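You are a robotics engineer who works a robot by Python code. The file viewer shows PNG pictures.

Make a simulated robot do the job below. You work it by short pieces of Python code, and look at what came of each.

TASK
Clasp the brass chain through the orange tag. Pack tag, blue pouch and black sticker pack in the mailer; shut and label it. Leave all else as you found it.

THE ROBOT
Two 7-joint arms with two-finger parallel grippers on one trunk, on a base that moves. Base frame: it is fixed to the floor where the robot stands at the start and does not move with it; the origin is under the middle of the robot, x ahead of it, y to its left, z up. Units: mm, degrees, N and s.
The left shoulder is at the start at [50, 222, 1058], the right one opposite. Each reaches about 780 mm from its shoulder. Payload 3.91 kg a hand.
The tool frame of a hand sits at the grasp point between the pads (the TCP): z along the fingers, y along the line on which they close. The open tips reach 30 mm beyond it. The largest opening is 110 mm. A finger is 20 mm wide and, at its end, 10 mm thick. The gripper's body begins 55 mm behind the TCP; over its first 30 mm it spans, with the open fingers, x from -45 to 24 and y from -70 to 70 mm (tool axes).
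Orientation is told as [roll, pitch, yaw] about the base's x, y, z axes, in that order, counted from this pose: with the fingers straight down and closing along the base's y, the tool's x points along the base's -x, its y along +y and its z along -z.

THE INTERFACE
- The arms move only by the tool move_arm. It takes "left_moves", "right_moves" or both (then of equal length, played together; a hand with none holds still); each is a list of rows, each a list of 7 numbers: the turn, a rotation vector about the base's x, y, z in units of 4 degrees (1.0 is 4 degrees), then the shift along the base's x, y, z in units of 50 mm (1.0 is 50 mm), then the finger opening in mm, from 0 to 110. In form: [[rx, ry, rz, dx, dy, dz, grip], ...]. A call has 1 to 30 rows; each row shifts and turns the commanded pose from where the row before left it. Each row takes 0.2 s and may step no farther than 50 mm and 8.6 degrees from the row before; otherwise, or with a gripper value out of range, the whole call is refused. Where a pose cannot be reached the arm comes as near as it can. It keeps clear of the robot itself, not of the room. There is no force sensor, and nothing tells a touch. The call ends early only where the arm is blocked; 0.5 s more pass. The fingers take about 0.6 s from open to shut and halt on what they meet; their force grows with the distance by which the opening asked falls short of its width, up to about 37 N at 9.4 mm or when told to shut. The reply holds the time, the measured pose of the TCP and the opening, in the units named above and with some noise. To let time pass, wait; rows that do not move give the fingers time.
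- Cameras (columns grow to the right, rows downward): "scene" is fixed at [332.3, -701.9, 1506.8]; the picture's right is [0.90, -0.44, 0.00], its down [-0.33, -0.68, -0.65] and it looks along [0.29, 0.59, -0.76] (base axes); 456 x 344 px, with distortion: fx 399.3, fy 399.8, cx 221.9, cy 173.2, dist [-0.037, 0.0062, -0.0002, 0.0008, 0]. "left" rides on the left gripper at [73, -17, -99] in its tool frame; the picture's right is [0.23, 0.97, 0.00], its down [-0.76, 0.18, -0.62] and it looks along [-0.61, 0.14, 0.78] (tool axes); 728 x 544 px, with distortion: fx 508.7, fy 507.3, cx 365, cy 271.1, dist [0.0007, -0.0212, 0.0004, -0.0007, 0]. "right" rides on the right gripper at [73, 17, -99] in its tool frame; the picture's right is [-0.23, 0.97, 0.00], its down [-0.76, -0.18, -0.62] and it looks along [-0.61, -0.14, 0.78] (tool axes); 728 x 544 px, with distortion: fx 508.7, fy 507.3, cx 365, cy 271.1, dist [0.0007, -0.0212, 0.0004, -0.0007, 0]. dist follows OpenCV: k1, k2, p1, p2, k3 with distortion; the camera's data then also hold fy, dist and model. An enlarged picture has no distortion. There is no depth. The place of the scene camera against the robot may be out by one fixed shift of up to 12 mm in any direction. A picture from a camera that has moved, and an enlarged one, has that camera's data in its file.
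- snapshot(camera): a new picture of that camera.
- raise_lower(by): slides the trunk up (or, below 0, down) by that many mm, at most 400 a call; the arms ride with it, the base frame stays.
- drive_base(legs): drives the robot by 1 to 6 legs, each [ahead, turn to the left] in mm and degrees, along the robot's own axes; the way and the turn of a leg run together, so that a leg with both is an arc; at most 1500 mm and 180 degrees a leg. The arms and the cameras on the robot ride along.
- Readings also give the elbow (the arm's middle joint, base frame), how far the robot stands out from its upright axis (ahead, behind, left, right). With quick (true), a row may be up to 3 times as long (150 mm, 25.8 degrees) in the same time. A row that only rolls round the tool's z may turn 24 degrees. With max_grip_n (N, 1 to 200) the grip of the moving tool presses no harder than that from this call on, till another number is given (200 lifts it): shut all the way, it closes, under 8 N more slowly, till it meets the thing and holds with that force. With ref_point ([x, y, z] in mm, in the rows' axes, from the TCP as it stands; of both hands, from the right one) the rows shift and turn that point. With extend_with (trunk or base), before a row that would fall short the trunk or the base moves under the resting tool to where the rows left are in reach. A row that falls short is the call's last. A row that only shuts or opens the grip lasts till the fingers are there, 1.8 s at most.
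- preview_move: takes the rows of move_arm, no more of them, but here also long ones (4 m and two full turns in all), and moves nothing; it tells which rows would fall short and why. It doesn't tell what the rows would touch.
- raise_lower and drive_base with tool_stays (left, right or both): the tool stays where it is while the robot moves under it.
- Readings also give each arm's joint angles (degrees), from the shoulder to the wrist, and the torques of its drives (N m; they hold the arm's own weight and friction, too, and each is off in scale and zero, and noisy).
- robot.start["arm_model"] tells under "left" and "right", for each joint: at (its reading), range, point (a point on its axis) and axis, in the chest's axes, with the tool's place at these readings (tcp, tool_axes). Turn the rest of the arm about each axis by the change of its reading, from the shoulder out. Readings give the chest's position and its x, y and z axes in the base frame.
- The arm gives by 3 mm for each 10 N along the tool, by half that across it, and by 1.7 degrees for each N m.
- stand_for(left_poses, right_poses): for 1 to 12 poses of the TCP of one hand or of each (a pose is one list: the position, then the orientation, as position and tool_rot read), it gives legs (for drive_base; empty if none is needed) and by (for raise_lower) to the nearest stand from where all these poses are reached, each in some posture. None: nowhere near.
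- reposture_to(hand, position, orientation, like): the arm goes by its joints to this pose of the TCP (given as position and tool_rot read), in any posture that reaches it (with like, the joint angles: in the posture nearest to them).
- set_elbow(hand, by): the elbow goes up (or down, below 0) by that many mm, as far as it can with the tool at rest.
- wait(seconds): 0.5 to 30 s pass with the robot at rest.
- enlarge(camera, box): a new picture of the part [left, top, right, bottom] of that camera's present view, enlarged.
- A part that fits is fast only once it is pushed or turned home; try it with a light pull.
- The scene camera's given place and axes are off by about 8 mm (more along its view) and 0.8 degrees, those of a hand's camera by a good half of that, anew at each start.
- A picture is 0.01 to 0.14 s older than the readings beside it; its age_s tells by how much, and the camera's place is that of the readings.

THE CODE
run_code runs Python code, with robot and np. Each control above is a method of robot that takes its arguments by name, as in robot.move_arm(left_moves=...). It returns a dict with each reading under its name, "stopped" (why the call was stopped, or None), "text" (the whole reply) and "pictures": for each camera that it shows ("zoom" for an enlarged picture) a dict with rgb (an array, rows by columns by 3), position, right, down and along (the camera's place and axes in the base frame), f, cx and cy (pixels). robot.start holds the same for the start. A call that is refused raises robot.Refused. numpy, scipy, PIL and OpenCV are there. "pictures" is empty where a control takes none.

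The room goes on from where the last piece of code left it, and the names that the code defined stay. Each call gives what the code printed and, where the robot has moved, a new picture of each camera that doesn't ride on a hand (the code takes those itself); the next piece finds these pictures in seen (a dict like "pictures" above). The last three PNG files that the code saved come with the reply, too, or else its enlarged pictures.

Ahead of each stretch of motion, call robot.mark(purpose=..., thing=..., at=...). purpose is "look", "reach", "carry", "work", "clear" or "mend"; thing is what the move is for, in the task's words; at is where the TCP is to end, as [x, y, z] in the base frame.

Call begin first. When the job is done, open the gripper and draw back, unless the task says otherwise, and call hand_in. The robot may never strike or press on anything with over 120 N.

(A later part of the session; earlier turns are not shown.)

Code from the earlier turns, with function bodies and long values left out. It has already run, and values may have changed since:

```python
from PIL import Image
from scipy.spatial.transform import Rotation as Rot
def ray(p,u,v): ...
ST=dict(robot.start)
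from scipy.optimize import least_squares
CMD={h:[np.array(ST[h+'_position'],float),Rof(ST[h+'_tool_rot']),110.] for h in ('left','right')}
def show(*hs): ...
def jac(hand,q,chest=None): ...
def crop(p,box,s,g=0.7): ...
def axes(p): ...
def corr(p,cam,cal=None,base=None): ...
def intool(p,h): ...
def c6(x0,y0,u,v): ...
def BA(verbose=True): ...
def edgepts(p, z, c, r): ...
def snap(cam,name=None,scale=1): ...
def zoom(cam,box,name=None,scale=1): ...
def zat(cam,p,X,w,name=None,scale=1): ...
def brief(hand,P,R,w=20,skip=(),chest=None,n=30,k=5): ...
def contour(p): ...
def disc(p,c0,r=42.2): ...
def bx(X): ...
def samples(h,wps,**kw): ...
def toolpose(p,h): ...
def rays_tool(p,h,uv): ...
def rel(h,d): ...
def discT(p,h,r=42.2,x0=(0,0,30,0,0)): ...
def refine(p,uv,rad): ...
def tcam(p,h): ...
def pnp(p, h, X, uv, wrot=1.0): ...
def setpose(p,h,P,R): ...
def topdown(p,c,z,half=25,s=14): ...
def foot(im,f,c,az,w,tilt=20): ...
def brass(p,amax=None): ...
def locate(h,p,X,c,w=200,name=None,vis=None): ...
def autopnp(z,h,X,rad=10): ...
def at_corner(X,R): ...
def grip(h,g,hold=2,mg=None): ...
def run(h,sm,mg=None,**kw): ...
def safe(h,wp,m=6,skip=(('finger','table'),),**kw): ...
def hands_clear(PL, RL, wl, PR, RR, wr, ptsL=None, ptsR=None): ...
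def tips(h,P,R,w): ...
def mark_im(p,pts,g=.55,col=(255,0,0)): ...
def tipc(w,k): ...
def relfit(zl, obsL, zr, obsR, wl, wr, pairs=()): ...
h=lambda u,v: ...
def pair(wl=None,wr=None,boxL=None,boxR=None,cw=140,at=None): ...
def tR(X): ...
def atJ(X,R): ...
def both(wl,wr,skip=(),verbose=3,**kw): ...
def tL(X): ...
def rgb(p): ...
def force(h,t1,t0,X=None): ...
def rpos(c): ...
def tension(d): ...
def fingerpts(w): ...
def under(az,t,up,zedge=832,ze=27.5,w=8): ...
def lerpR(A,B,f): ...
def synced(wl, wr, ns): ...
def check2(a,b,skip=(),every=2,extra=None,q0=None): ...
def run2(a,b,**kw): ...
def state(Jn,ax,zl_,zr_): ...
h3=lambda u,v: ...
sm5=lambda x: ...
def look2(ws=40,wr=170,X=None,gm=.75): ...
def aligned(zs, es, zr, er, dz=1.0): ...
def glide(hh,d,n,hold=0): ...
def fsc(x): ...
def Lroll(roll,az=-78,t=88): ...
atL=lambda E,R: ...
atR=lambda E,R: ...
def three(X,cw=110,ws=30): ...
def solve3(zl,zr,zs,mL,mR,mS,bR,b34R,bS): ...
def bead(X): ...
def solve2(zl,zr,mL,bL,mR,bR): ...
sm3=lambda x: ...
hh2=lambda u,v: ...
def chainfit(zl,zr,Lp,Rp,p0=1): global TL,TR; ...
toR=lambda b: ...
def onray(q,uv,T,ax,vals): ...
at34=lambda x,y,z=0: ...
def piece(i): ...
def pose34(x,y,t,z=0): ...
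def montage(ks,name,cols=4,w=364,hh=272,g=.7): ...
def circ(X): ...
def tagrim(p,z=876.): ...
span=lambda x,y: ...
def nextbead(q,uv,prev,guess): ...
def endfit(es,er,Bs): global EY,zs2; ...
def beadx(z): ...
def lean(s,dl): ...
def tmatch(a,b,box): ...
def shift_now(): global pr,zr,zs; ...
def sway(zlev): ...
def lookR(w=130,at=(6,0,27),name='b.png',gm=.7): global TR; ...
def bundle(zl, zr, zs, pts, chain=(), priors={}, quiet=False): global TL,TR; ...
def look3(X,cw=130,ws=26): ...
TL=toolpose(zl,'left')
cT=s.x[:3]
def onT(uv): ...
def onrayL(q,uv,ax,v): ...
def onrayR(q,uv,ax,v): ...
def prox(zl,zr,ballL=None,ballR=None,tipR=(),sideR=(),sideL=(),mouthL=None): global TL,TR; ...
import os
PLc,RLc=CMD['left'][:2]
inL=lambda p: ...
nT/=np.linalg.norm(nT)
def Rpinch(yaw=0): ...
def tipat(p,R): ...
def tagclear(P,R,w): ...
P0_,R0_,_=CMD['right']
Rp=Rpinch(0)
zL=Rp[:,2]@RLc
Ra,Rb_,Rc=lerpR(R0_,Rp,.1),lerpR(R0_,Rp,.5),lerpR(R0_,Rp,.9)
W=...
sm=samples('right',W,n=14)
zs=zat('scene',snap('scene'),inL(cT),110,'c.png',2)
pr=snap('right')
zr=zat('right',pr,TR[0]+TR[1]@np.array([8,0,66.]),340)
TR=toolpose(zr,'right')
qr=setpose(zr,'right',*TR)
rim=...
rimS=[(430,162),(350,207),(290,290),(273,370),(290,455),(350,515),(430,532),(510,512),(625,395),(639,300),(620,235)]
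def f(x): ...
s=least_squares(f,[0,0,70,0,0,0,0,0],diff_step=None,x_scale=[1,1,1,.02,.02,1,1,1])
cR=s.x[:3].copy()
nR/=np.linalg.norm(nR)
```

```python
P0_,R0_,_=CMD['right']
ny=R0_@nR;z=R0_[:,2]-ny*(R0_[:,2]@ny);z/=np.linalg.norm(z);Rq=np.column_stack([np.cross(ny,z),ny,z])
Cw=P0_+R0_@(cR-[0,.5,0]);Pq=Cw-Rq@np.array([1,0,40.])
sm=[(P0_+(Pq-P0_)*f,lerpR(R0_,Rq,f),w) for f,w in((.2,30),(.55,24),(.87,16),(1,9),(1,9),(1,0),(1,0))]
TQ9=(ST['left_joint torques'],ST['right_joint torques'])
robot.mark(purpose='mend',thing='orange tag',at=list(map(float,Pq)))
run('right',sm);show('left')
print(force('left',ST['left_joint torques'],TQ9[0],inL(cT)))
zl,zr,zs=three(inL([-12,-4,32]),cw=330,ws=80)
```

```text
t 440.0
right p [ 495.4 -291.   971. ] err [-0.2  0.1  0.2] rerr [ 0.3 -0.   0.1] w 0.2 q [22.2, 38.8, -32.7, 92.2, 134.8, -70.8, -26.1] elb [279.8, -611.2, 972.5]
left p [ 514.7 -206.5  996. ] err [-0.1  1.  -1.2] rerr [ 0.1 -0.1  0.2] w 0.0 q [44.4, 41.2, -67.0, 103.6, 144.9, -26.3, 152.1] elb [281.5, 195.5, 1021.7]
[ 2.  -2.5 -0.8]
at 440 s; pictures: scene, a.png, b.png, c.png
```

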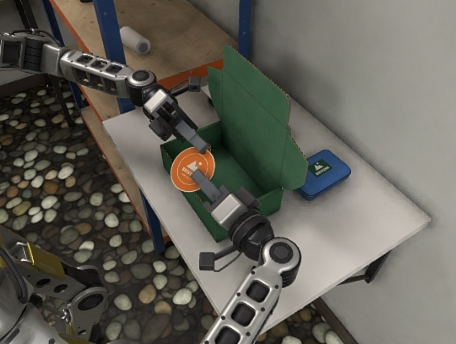

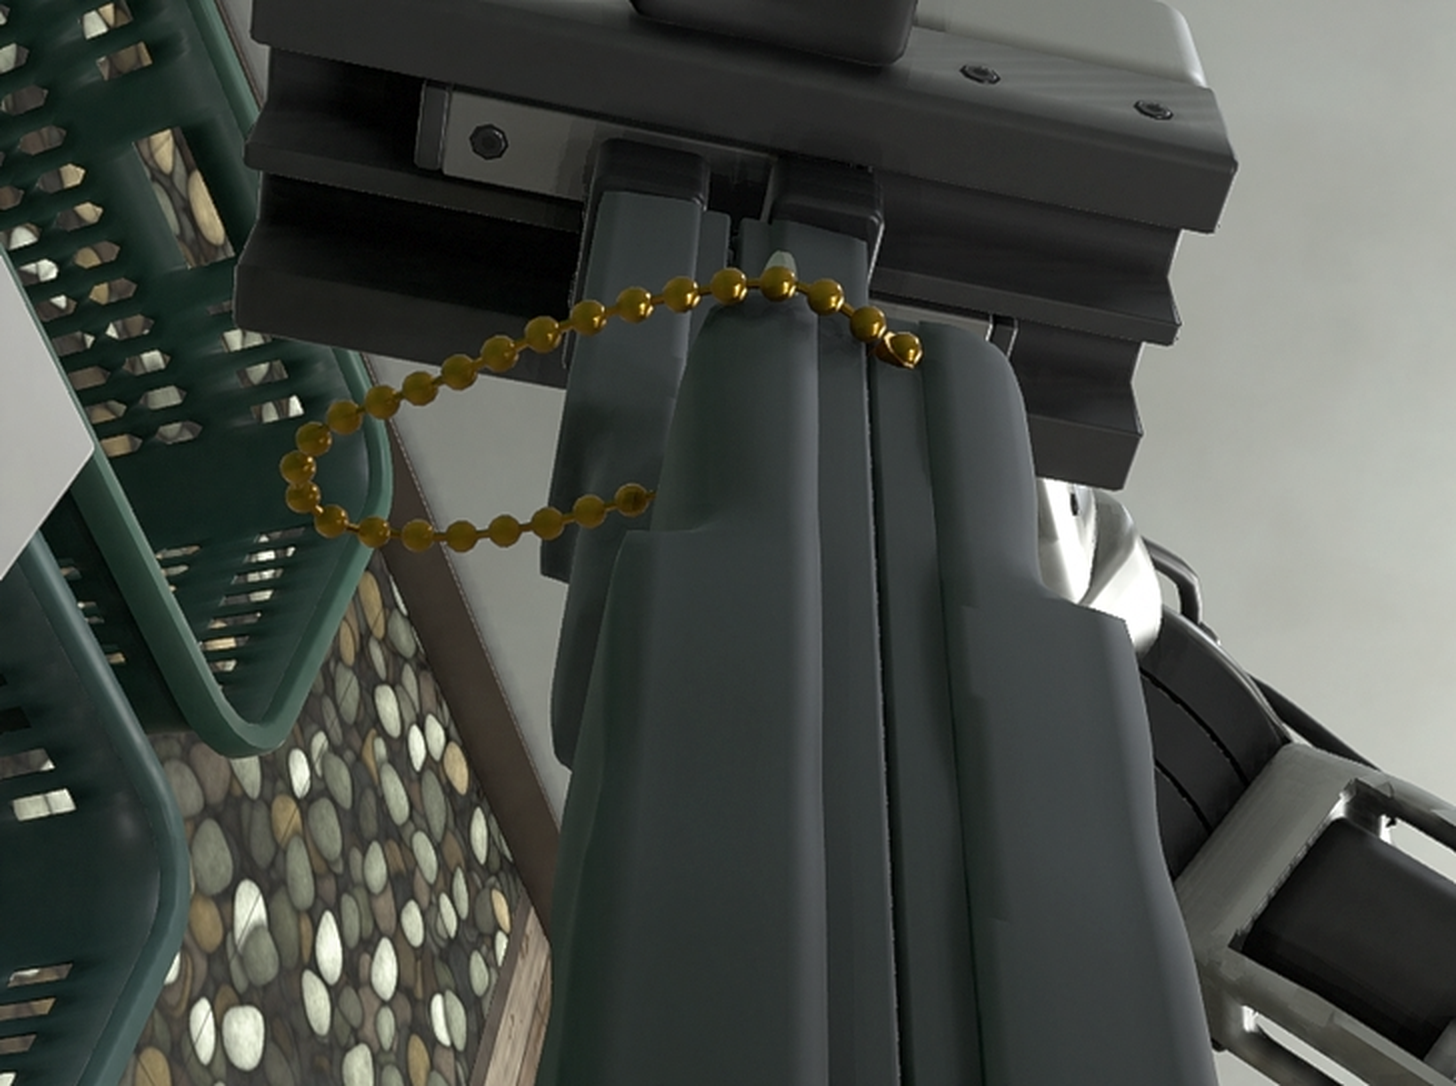

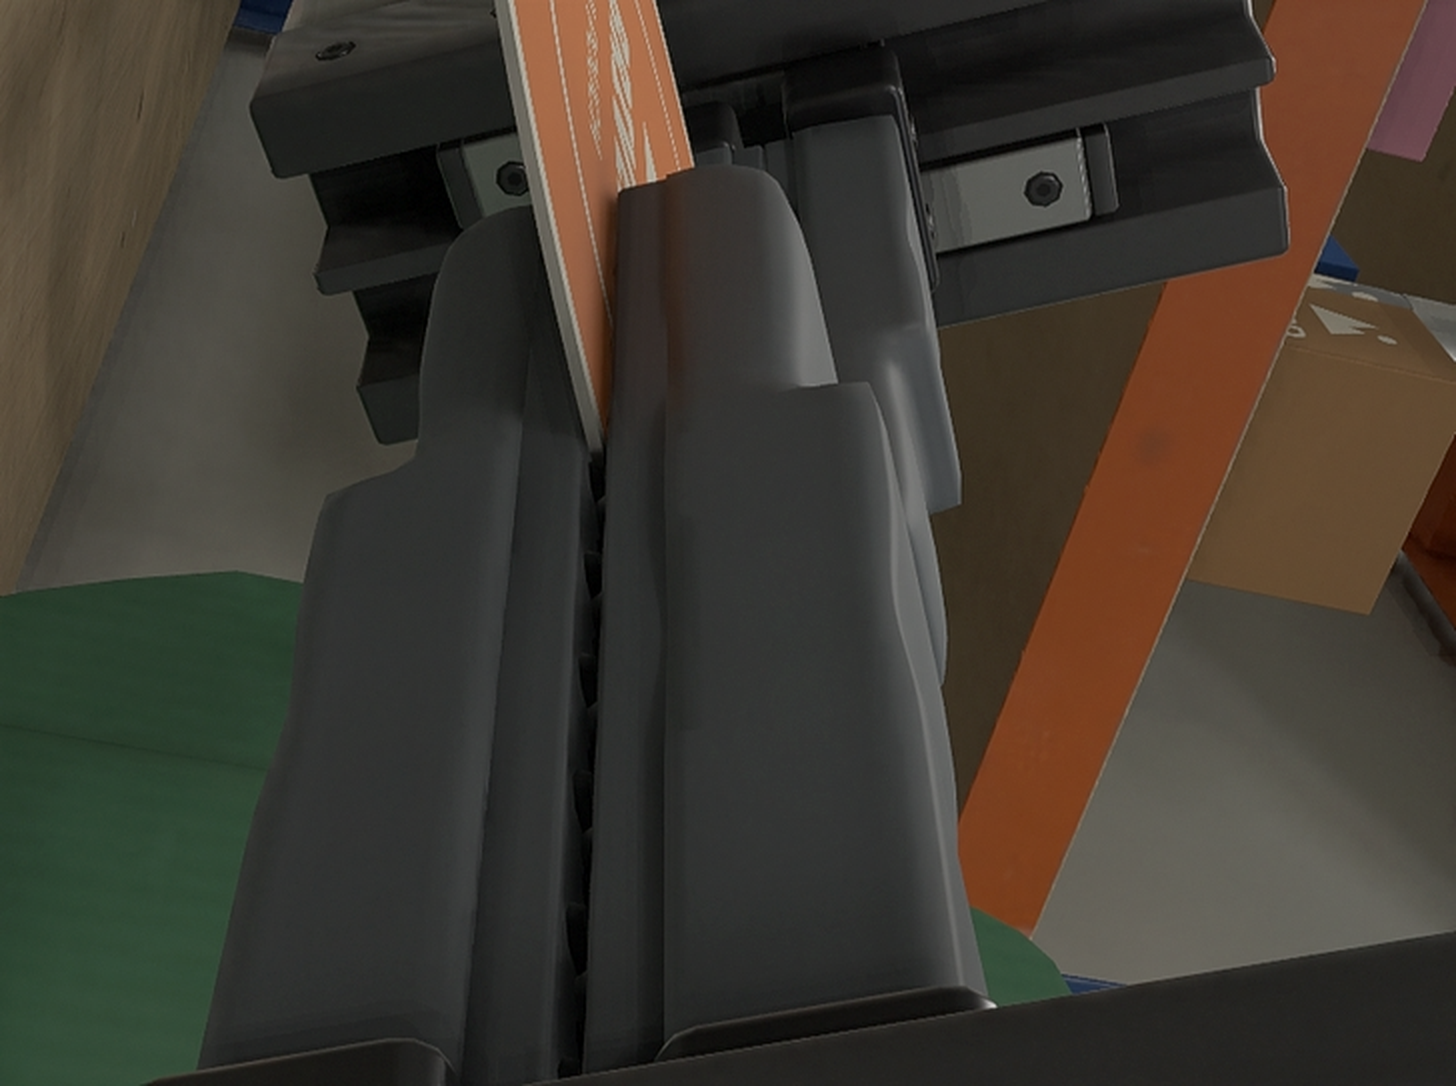

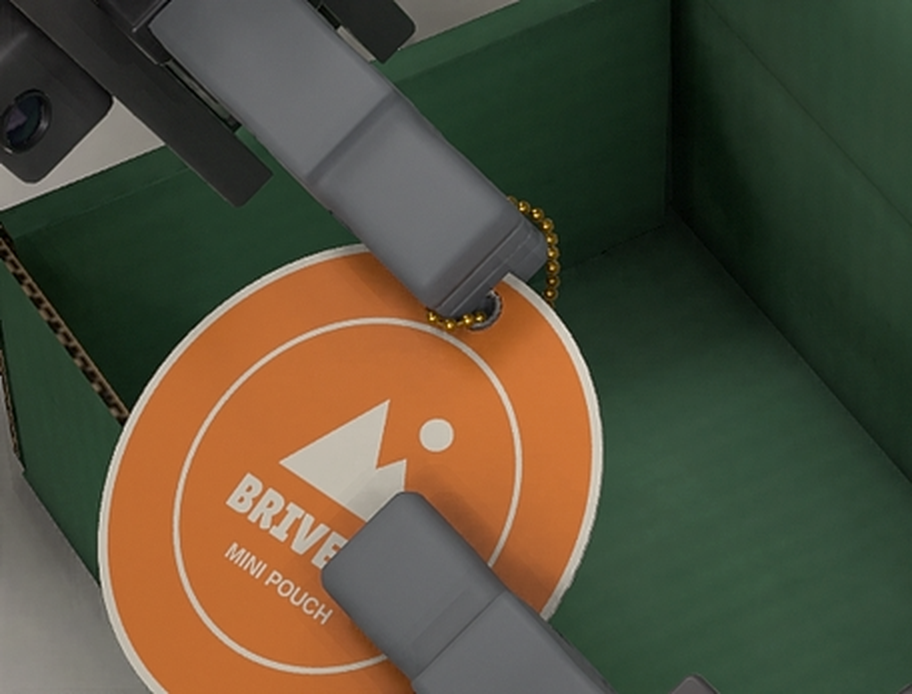

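```python
PL0=CMD['left'][0].copy()
nL=nT.copy();inpl=lambda v:(lambda w:w-nL*(w@nL))(RLc@np.array(v,float))
PL1=PL0+RLc[:,1]*4.0
TQ9=(ST['left_joint torques'],ST['right_joint torques'])
robot.mark(purpose='mend',thing='left finger off the orange tag',at=list(map(float,PL1+inpl([3.6,0,-4.8]))))
run('left',[(PL0+RLc[:,1]*2.0,RLc,4),(PL1,RLc,8),(PL1,RLc,8),(PL1+inpl([1.2,0,-1.6]),RLc,8),(PL1+inpl([2.6,0,-3.4]),RLc,8),(PL1+inpl([3.6,0,-4.8]),RLc,8)]);show('right')
print(force('left',ST['left_joint torques'],TQ9[0],inL([-5,-4,22])),force('right',ST['right_joint torques'],TQ9[1],inL([-5,-4,22])))
zl,zr,zs=three(inL([-6,-4,30]),cw=330,ws=60);os.remove('b.png')
```

```text
t 441.5
left p [ 514.4 -204.4 1001. ] err [-0.8 -1.7 -1.3] rerr [-0.2  0.2 -0.3] w 8.0 q [44.7, 41.7, -66.7, 104.0, 145.1, -26.8, 152.7] elb [286.2, 199.3, 1025.4]
right p [ 495.9 -288.8  972.5] err [0.3 2.3 1.7] rerr [ 0.3 -0.  -0.3] w 0.2 q [22.3, 38.7, -32.8, 92.5, 134.6, -70.3, -25.8] elb [280.6, -611.5, 972.2]
[2.3 8.4 2.7] [-2.6 -4.  -0.8]
at 442 s; pictures: scene, a.png, c.png
```

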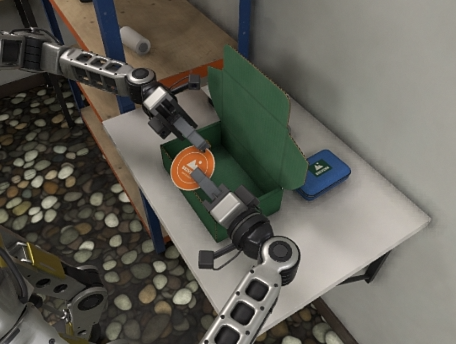

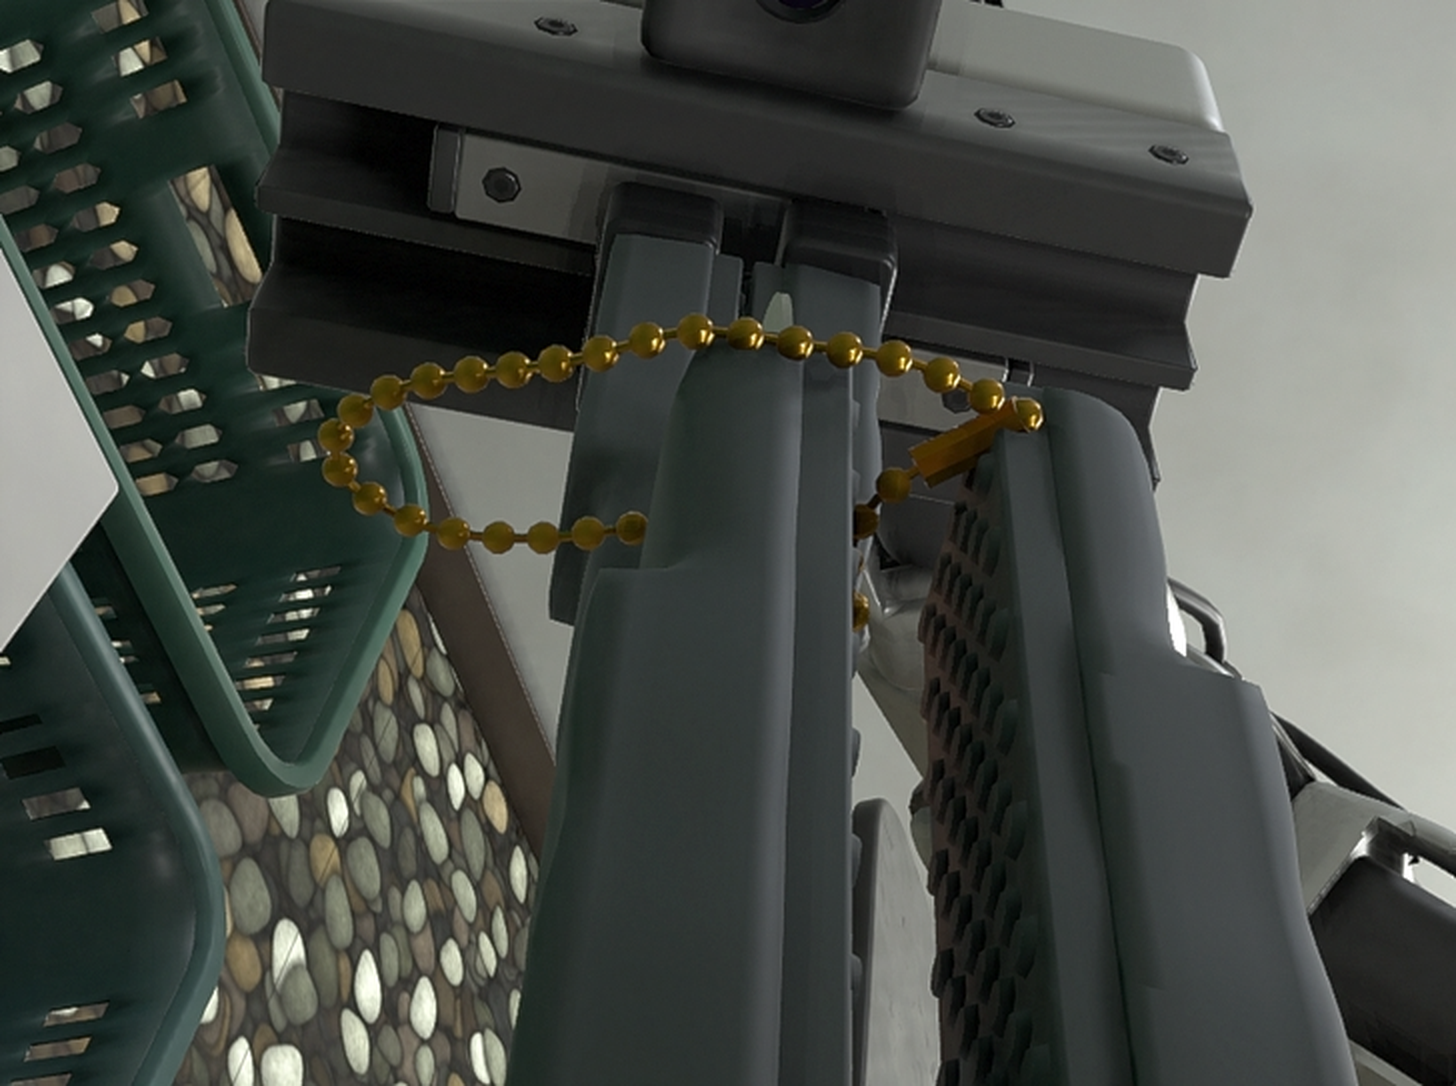

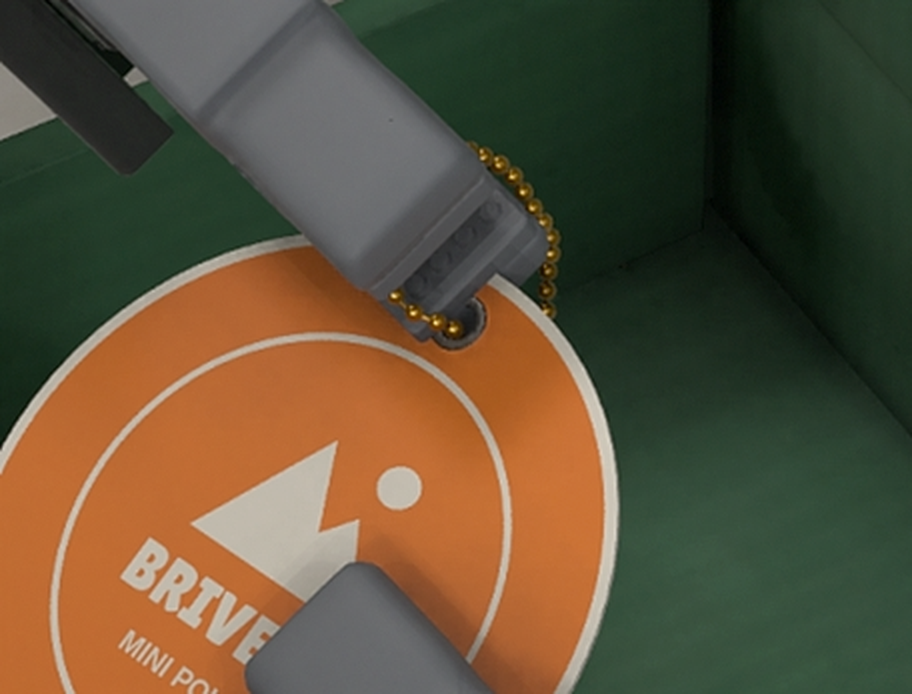

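```python
PL2=CMD['left'][0].copy();d=inpl([4.8,0,-6.4])
run('left',[(PL2+d*f,RLc,8) for f in(.25,.55,.82,1)]);show('right')
print(force('left',ST['left_joint torques'],TQ9[0],inL([-5,-4,22])),force('right',ST['right_joint torques'],TQ9[1],inL([-5,-4,22])))
zl,zr,zs=three(inL([-4,-4,28]),cw=330,ws=60);os.remove('b.png')
```

```text
t 443.2
left p [ 514.7 -200.9 1003.1] err [-3.5 -5.3 -1.4] rerr [-0.3  0.1 -0.5] w 8.1 q [44.8, 42.0, -66.4, 103.9, 145.4, -27.6, 152.9] elb [281.3, 199.2, 1026.0]
right p [ 495.9 -285.5  974.6] err [0.3 5.6 3.8] rerr [ 0.4 -0.1 -0.5] w 0.2 q [22.4, 38.4, -32.9, 92.8, 134.5, -69.8, -25.7] elb [280.6, -612.7, 970.8]
[ 4.8 15.3  5. ] [ -4.3 -11.   -3.8]
at 443 s; pictures: scene, a.png, c.png
```

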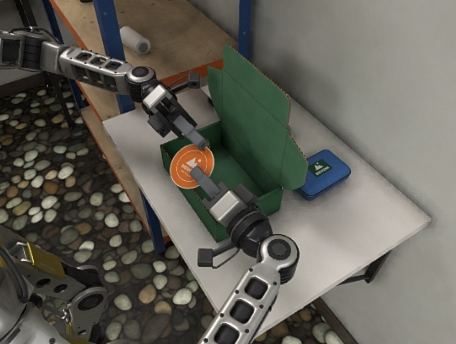

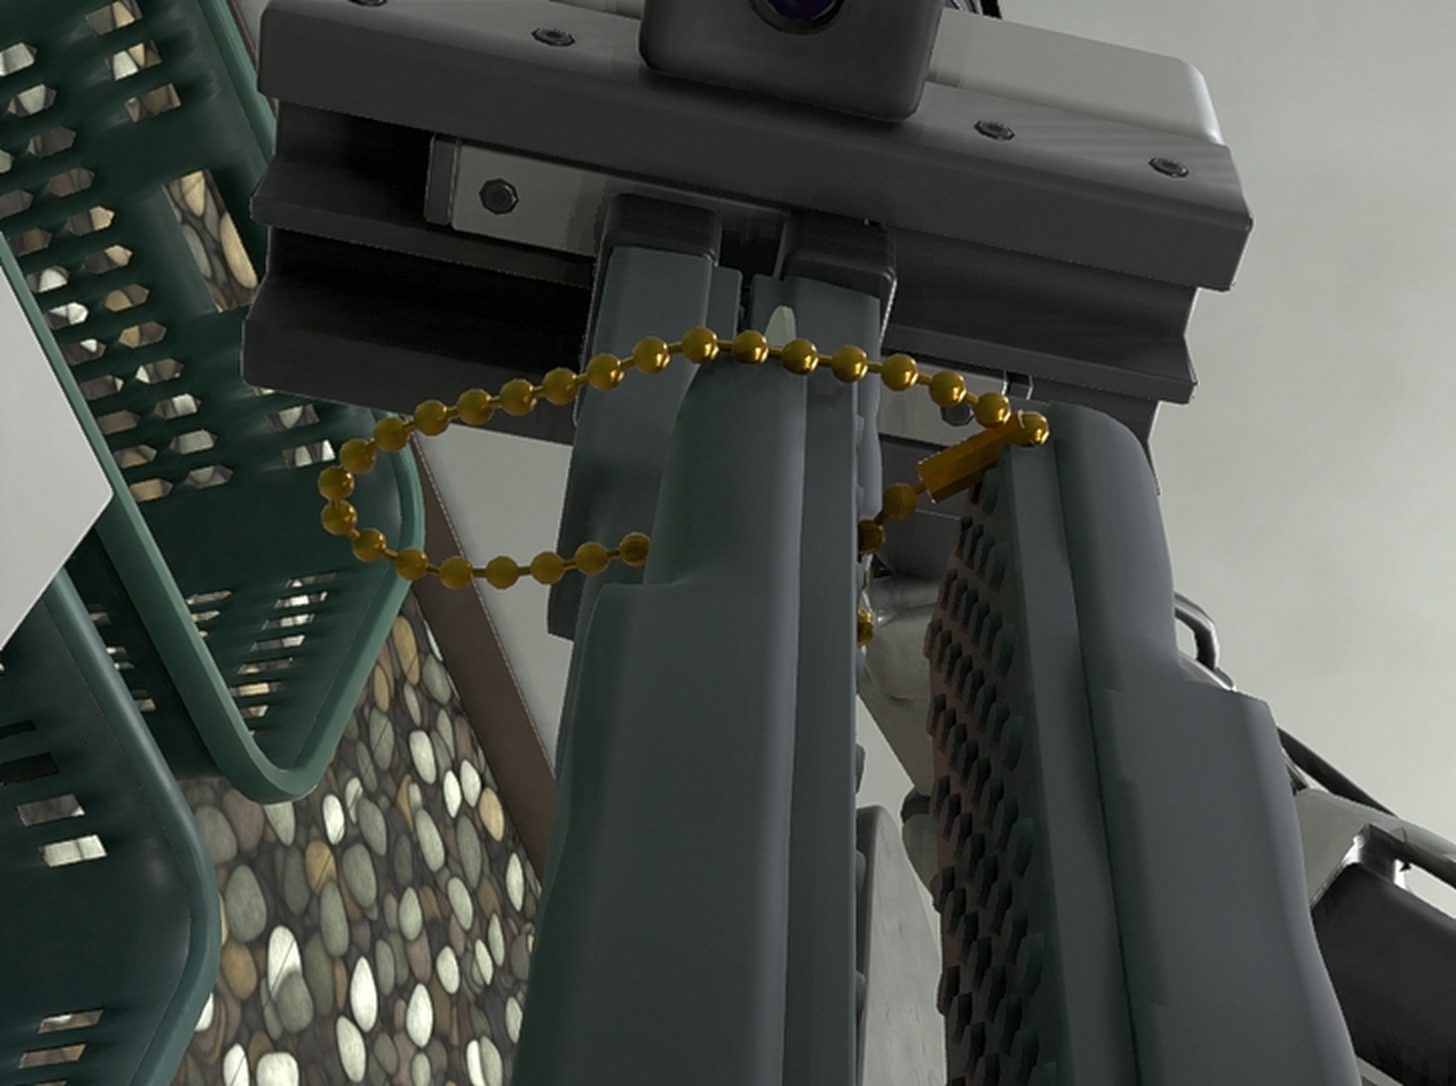

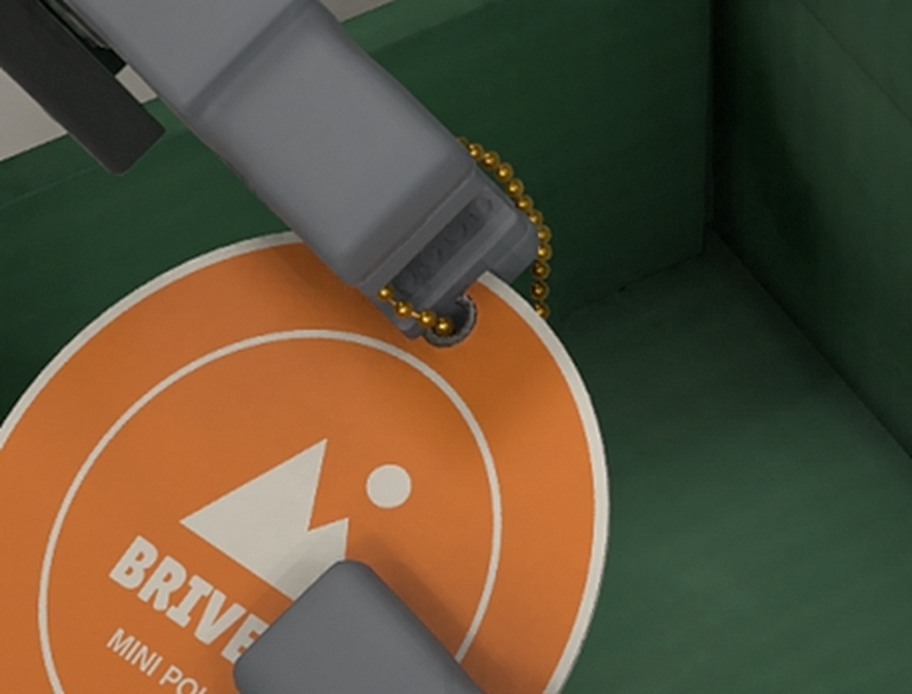

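```python
PR0,RR0,_=CMD['right'];piv=np.array([-35,0,56.5]);Pv=PR0+RR0@piv
def wig(a):
    R=RR0@Rot.from_euler('y',a,degrees=True).as_matrix();return (Pv-R@piv,R,0)
sm=[wig(a) for a in(-2.5,-7,-11.5,-14)]
check2([tuple(CMD['left'])]*4,sm,skip=('tag',),every=3)
TQ10=(ST['left_joint torques'],ST['right_joint torques'])
robot.mark(purpose='mend',thing='orange tag out of the left fingertip',at=list(map(float,sm[-1][0])))
run('right',sm);show('left')
print(force('left',ST['left_joint torques'],TQ9[0],inL([-5,-4,22])))
zl,zr,zs=three(inL([-4,-4,28]),cw=330,ws=60);os.remove('b.png')
```

```text
0 [ 45.  43. -66. 104. 146. -28. 153.] [ 20.  39. -32.  94. 135. -68. -27.] (27, 'cam', 'lid') (31, 'body', 'box') (43.3, 'ltipA', 'rtipA') miss 0.0 
3 [ 45.  43. -66. 104. 146. -28. 153.] [  9.  38. -27. 101. 137. -57. -31.] (27, 'cam', 'lid') (22, 'body', 'box') (43.5, 'ltipA', 'rtipA') miss 0.0 
t 444.4
right p [ 485.5 -280.9  969.1] err [3.  2.4 3.9] rerr [-0.  -0.3  0.1] w 0.2 q [10.0, 37.8, -27.2, 100.7, 136.1, -57.1, -30.0] elb [233.1, -610.7, 952.5]
left p [ 512.  -199.5 1002.7] err [-6.2 -3.9 -1.8] rerr [ 0.6  0.6 -2.3] w 8.0 q [45.9, 42.3, -67.1, 103.2, 145.3, -29.9, 153.5] elb [285.6, 199.8, 1031.1]
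[ 9.8 11.6  6. ]
at 444 s; pictures: scene, a.png, c.png
```

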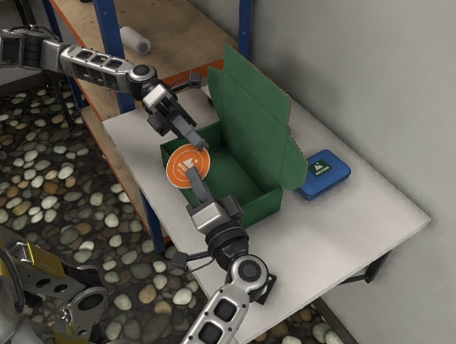

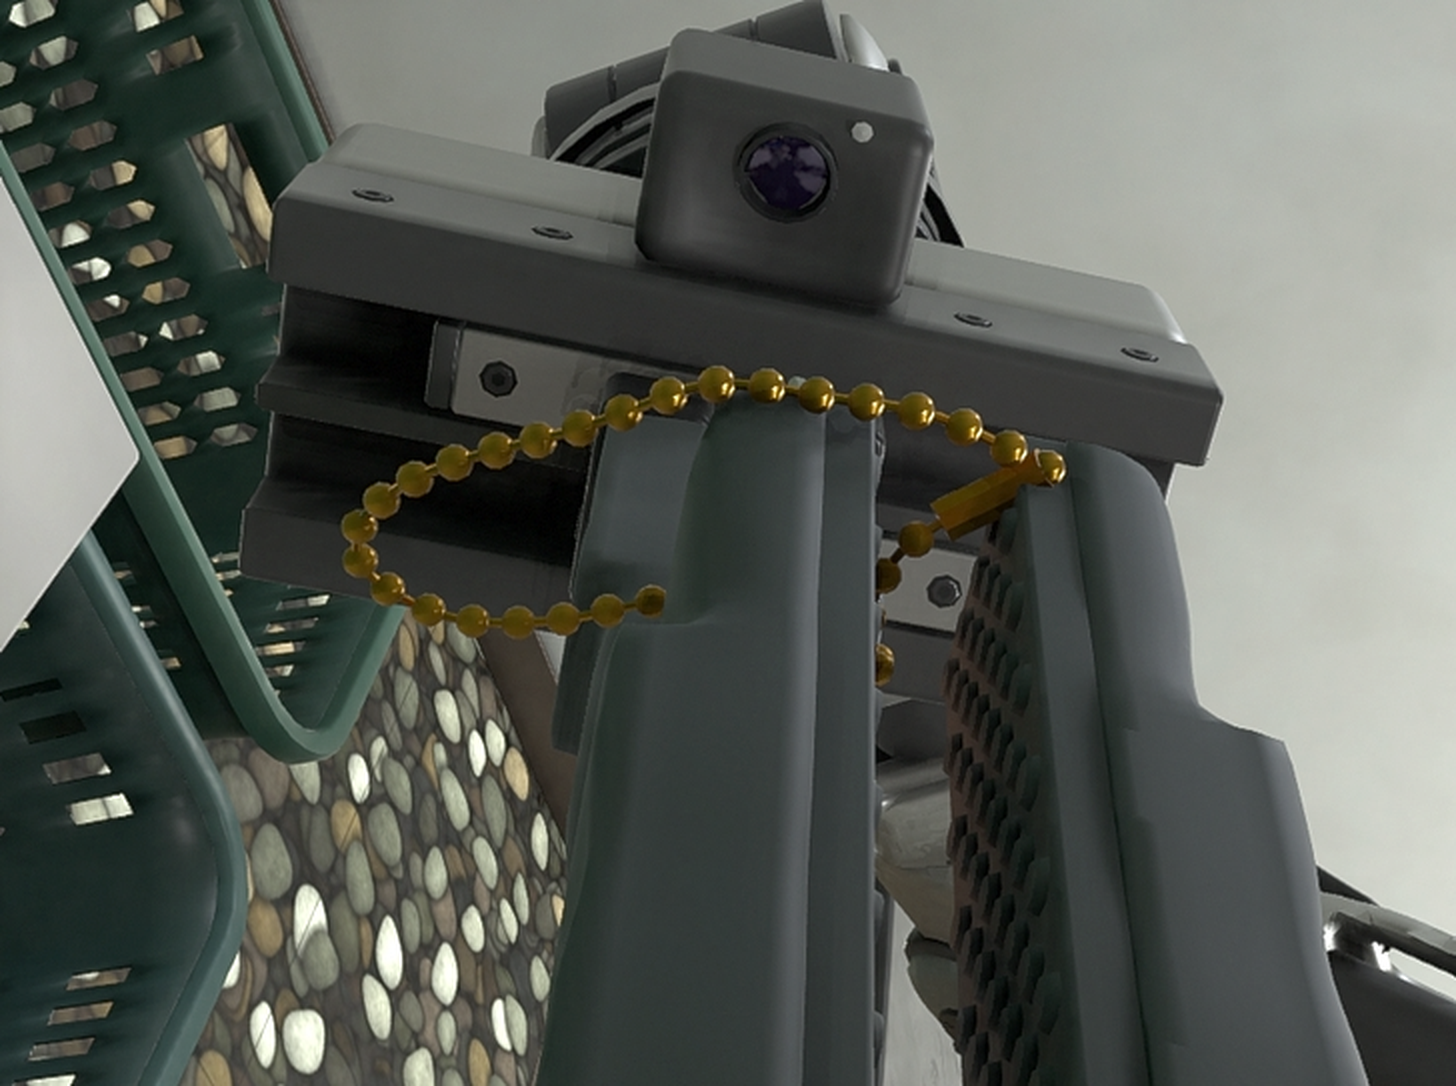

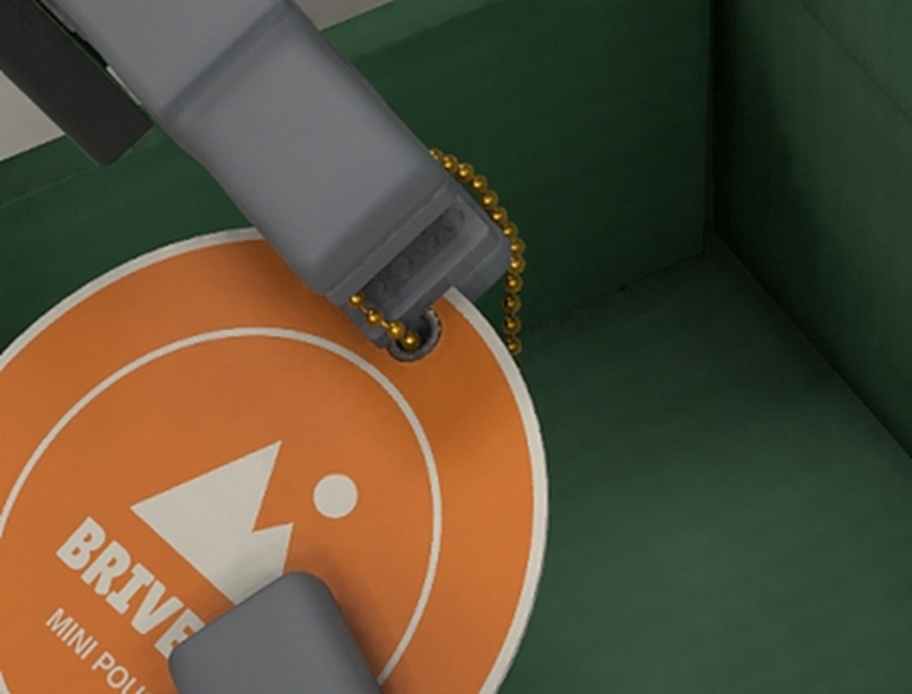

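```python
zs=zat('scene',snap('scene'),inL(cT)+[-3,3,0],100,'c.png',3)
pr=snap('right');TR=toolpose(pr,'right');zr=zat('right',pr,TR[0]+TR[1]@np.array([10,0,40.]),420,'b.png',2)
print(np.array(ST['left_joint torques'])-TQ9[0],np.array(ST['right_joint torques'])-TQ9[1])
def wrench(hh,t1,t0,X):
    q=np.array(ST[hh+'_joint angles']);p,R,Jm=jac(hh,q);Jv=Jm[:3]*180/np.pi/1000;Jw=Jm[3:]/200*180/np.pi;Jv=Jv+np.cross(Jw.T,(X-p)/1000).T
    w=np.linalg.lstsq(np.vstack([Jv,Jw]).T,np.array(t1)-np.array(t0),rcond=None)[0];return w[:3]@RLc,w[3:]@RLc
with np.printoptions(precision=2,suppress=True):
    for i,hh in enumerate(('left','right')): print(hh,wrench(hh,ST[hh+'_joint torques'],TQ9[i],inL([-5,-4,22])))
```

```text
[ 3.8  5.3  6.4 -4.1  0.5  3.  -0.1] [-6.   1.9 -1.7  0.3 -0.5 -1.5 -0.2]
left (array([ 10.86,   0.19, -10.23]), array([-0.11,  1.22,  0.08]))
right (array([-21.12,   6.48,   5.64]), array([-0.89, -3.23,  0.02]))
at 444 s; pictures: c.png, b.png
```

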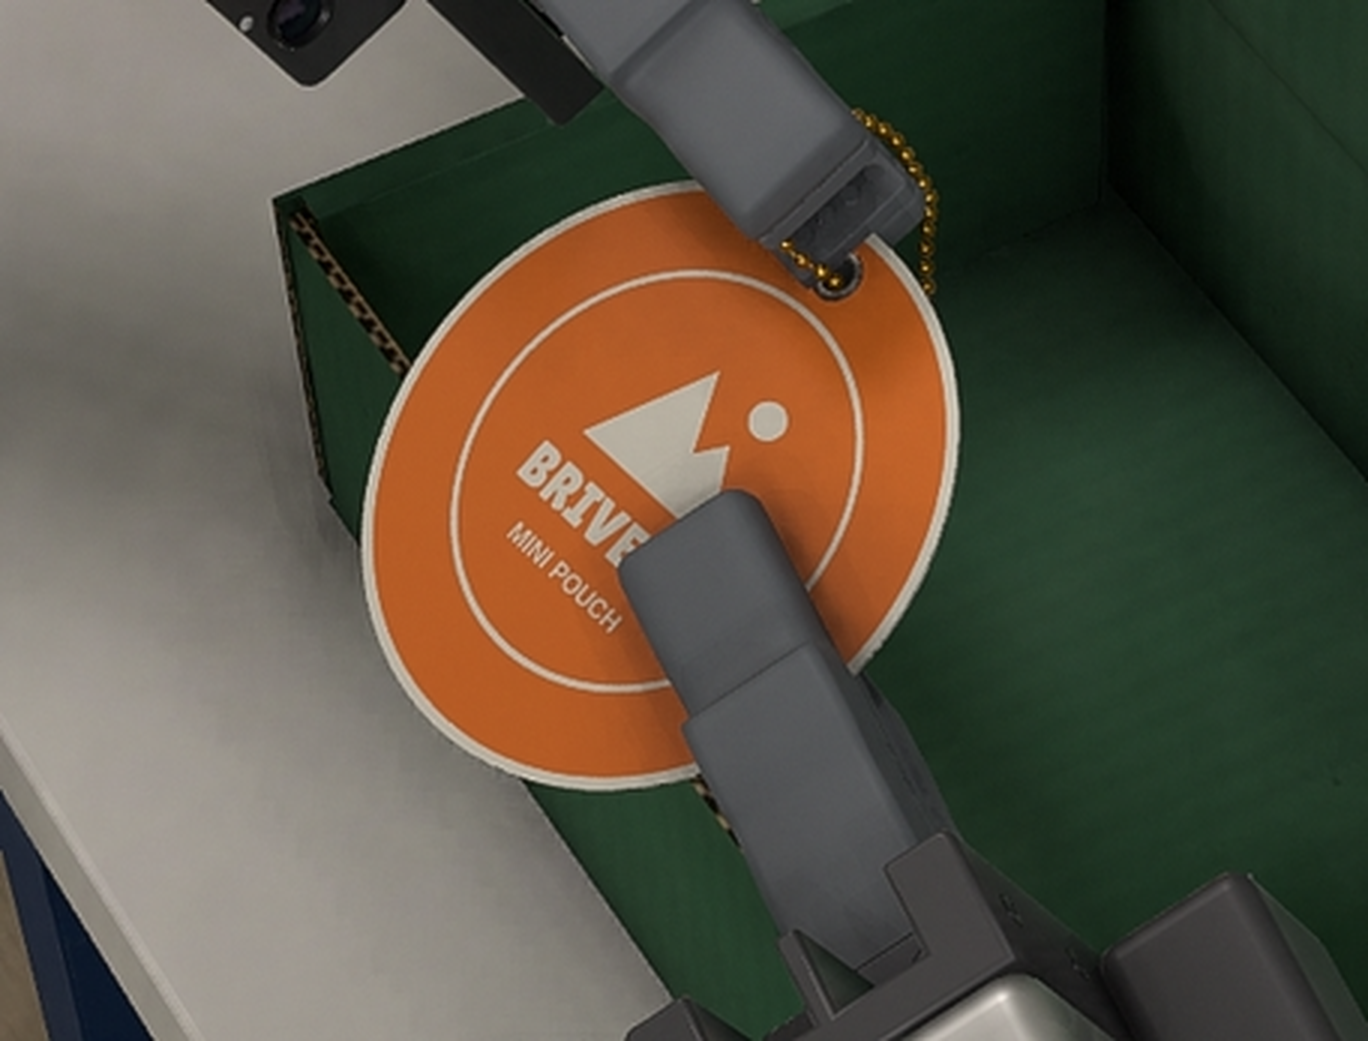

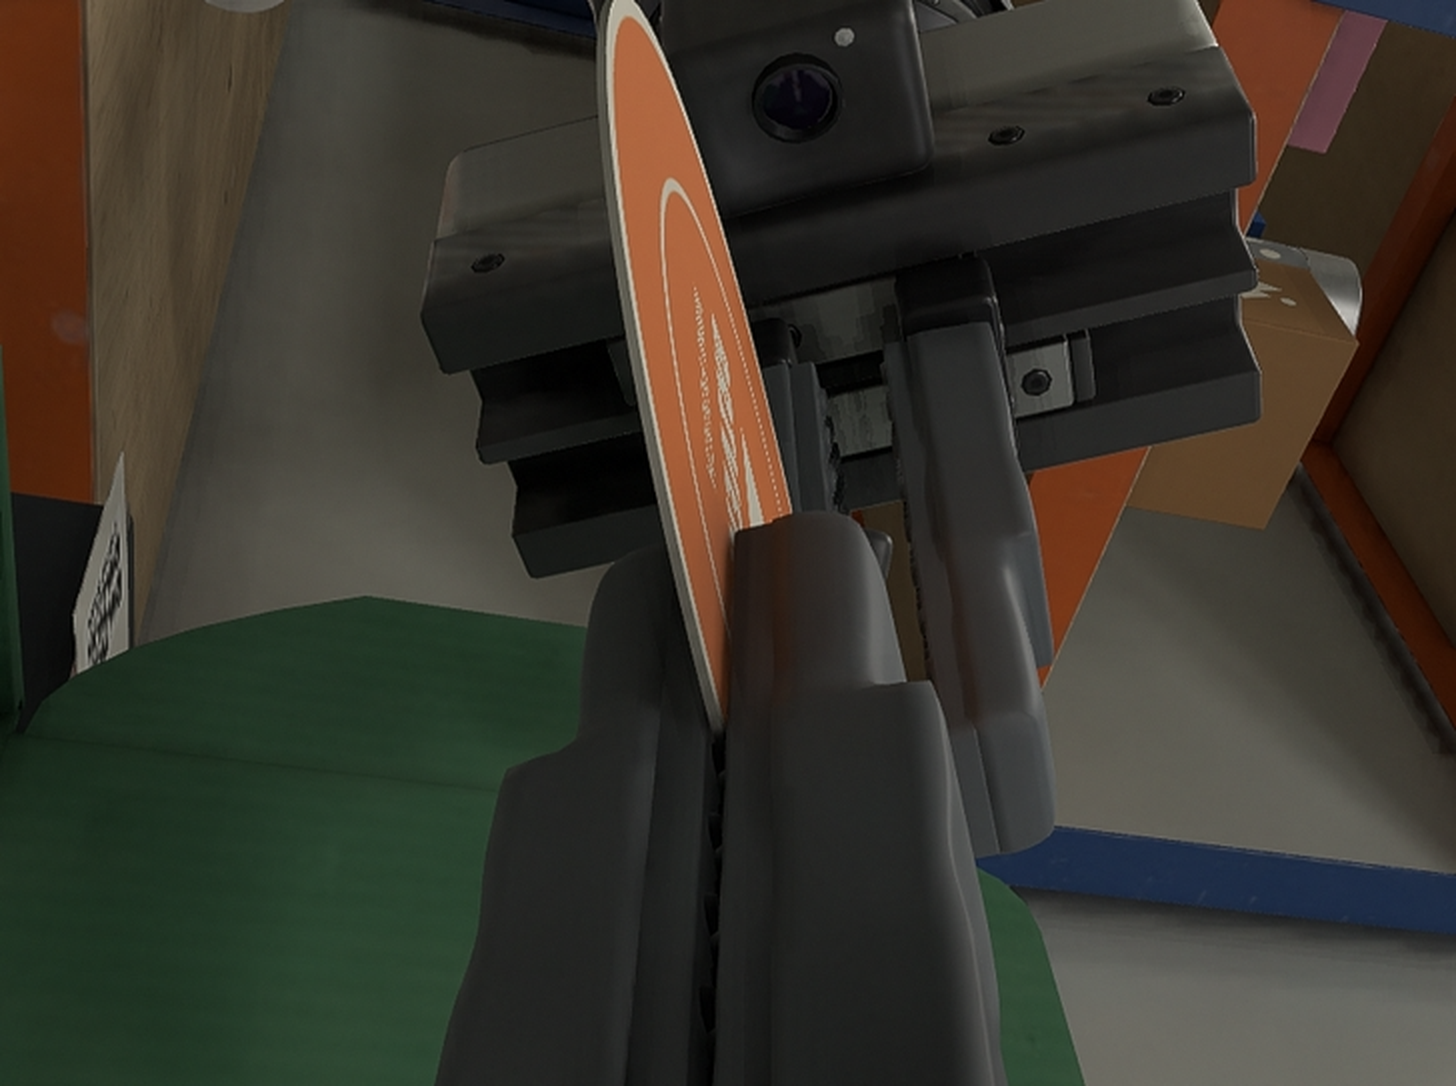

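```python
def lookT(name='c.png',w=44):
    global zs,TL
    pl=snap('left');TL=toolpose(pl,'left')
    zs=zat('scene',snap('scene'),TL[0]+TL[1]@np.array([-10,-8,30.]),w)
    Image.fromarray(np.uint8(255*(zs['rgb']/255.)**.8)).resize((zs['rgb'].shape[1]*3,zs['rgb'].shape[0]*3),Image.LANCZOS).save(name);return zs
def depth(Bpx,corner,rim,yy=-8.):
    def on(uv):
        o,d=ray(zs,*h3(*uv));o=tL(o);d=d@TL[1];return (o+d*(yy-o[1])/d[1])[[0,2]]
    B=on(Bpx);Xs=np.array([on(u) for u in rim])-B+[-10,30]
    s=least_squares(lambda c:np.linalg.norm(Xs-c,axis=1)-44,[-41,38])
    print('B',B.round(1),'centre',s.x.round(1),'res',s.fun.round(1),'depth',(44-np.linalg.norm(s.x-[-10,30])).round(1),'other',[ (on(u)-B+[-10,30]).round(1) for u in corner])
zs=lookT()
```

```text
at 444 s; pictures: c.png
```

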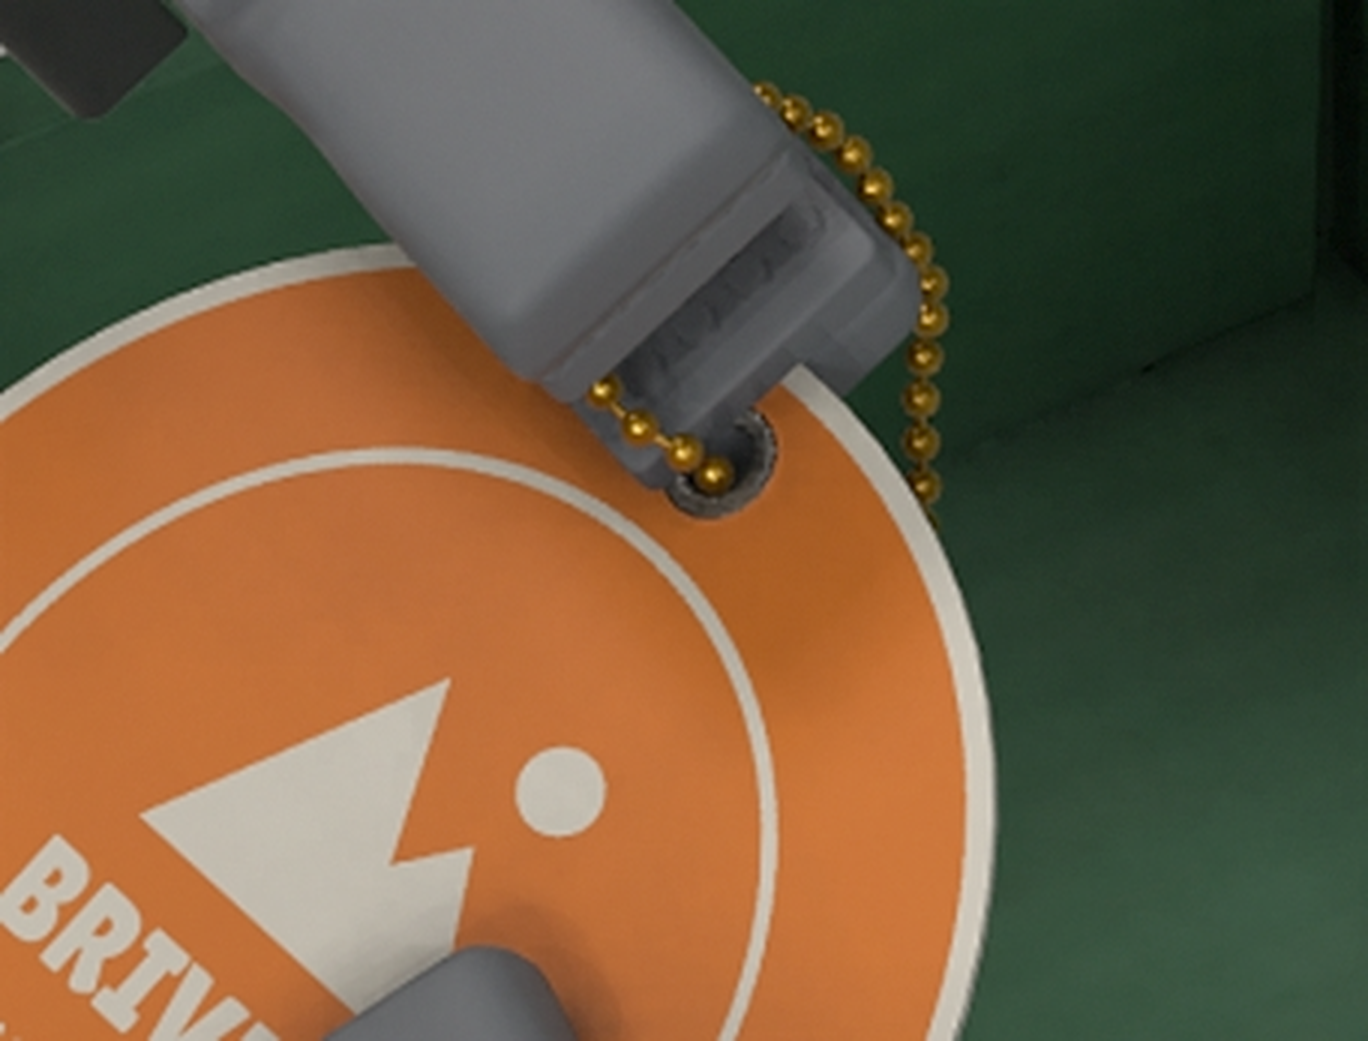

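```python
depth((655,487),[(797,365),(722,462),(450,678),(140,816)],[(0,393),(150,298),(390,244),(800,364),(915,490),(985,690),(995,850),(960,1030)])
PL3,RL3,_=CMD['left'];pvL=np.array([-5,-8,22.]);PvL=PL3+RL3@pvL
def wigL(a,d=(0,0,0)):
    R=Rot.from_rotvec(nT*np.radians(a)).as_matrix()@RL3;return (PvL+inpl(d)-R@pvL,R,8)
for aL,aR in ((0,12),(12,-14),(-4,12),(15,-14)):
    x,y=wigL(aL),wig(aR);check2([tuple(CMD['left']),x],[tuple(CMD['right']),y],skip=('tag',),every=5)
```

```text
B [-10.   26.9] centre [-42.5  35.6] res [-0.2  0.4 -0.2 -0.1  0.2 -0.1  0.  -0. ] depth 11.1 other [array([ 1. , 30.5]), array([-6.1, 31.9]), array([-26.5,  30. ]), array([-45.7,  22.1])]
0 [ 45.  43. -66. 104. 146. -28. 153.] [  9.  38. -27. 101. 136. -57. -30.] (27, 'cam', 'lid') (22, 'body', 'box') (43.5, 'ltipA', 'rtipA') miss 0.0 
1 [ 45.  43. -66. 104. 146. -28. 153.] [ 34.  37. -38.  84. 132. -83. -24.] (27, 'cam', 'lid') (48, 'body', 'box') (42.6, 'ltipA', 'rtipA') miss 0.0 
0 [ 45.  43. -66. 104. 146. -28. 153.] [  9.  38. -27. 101. 136. -57. -30.] (27, 'cam', 'lid') (22, 'body', 'box') (43.5, 'ltipA', 'rtipA') miss 0.0 
1 [ 34.  42. -59. 110. 147. -16. 146.] [  9.  38. -27. 101. 136. -57. -30.] (41, 'body', 'box') (22, 'body', 'box') (44.6, 'ltipA', 'rtipA') miss 0.0 
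0 [ 45.  43. -66. 104. 146. -28. 153.] [  9.  38. -27. 101. 136. -57. -30.] (27, 'cam', 'lid') (22, 'body', 'box') (43.5, 'ltipA', 'rtipA') miss 0.0 
1 [ 49.  42. -68. 101. 145. -32. 155.] [ 34.  37. -38.  84. 132. -83. -24.] (18, 'cam', 'lid') (48, 'body', 'box') (42.6, 'ltipA', 'rtipA') miss 0.0 
0 [ 45.  43. -66. 104. 146. -28. 153.] [  9.  38. -27. 101. 136. -57. -30.] (27, 'cam', 'lid') (22, 'body', 'box') (43.5, 'ltipA', 'rtipA') miss 0.0 
1 [ 31.  41. -57. 111. 147. -13. 144.] [  9.  38. -27. 101. 136. -57. -30.] (40, 'body', 'box') (22, 'body', 'box') (45.0, 'ltipA', 'rtipA') miss 0.0
at 444 s; pictures: none, as the robot has not moved
```

```python
def wig2(a,off,pull):
    P,R,_=wig(a);rad=P+R@np.array([0,0,14.])-Pv;rad-=nT*(rad@nT);rad/=np.linalg.norm(rad);tg=np.cross(R[:,1],rad)
    rad0=(PR0+RR0@np.array([0,0,14.])-Pv);rad0/=np.linalg.norm(rad0)
    return (P+tg*off+rad0*pull,R,0)
sm=[wig2(a,o,p) for a,o,p in((-11.5,4,1.5),(-5.5,8,3.5),(2,8,5),(9,8,5),(14,8,5))]
run('right',sm);show('left')
with np.printoptions(precision=2,suppress=True): print(wrench('left',ST['left_joint torques'],TQ9[0],inL([-5,-4,22])))
zs=lookT()
```

```text
t 446.1
right p [ 513.2 -294.4  982.9] err [-1.5  7.4  3.7] rerr [ 0.5  0.  -0.1] w 0.2 q [35.7, 35.7, -38.7, 81.3, 132.4, -85.3, -23.6] elb [330.8, -591.7, 991.4]
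left p [ 516.3 -201.8 1004.7] err [-1.9 -6.2  0.2] rerr [-0.7 -0.1  0.5] w 8.1 q [44.3, 41.6, -65.9, 103.8, 145.5, -26.8, 152.3] elb [281.0, 199.3, 1021.3]
(array([  3.38,   5.8 , -19.21]), array([ 1.86, -1.03, -0.17]))
at 446 s; pictures: scene, c.png
```

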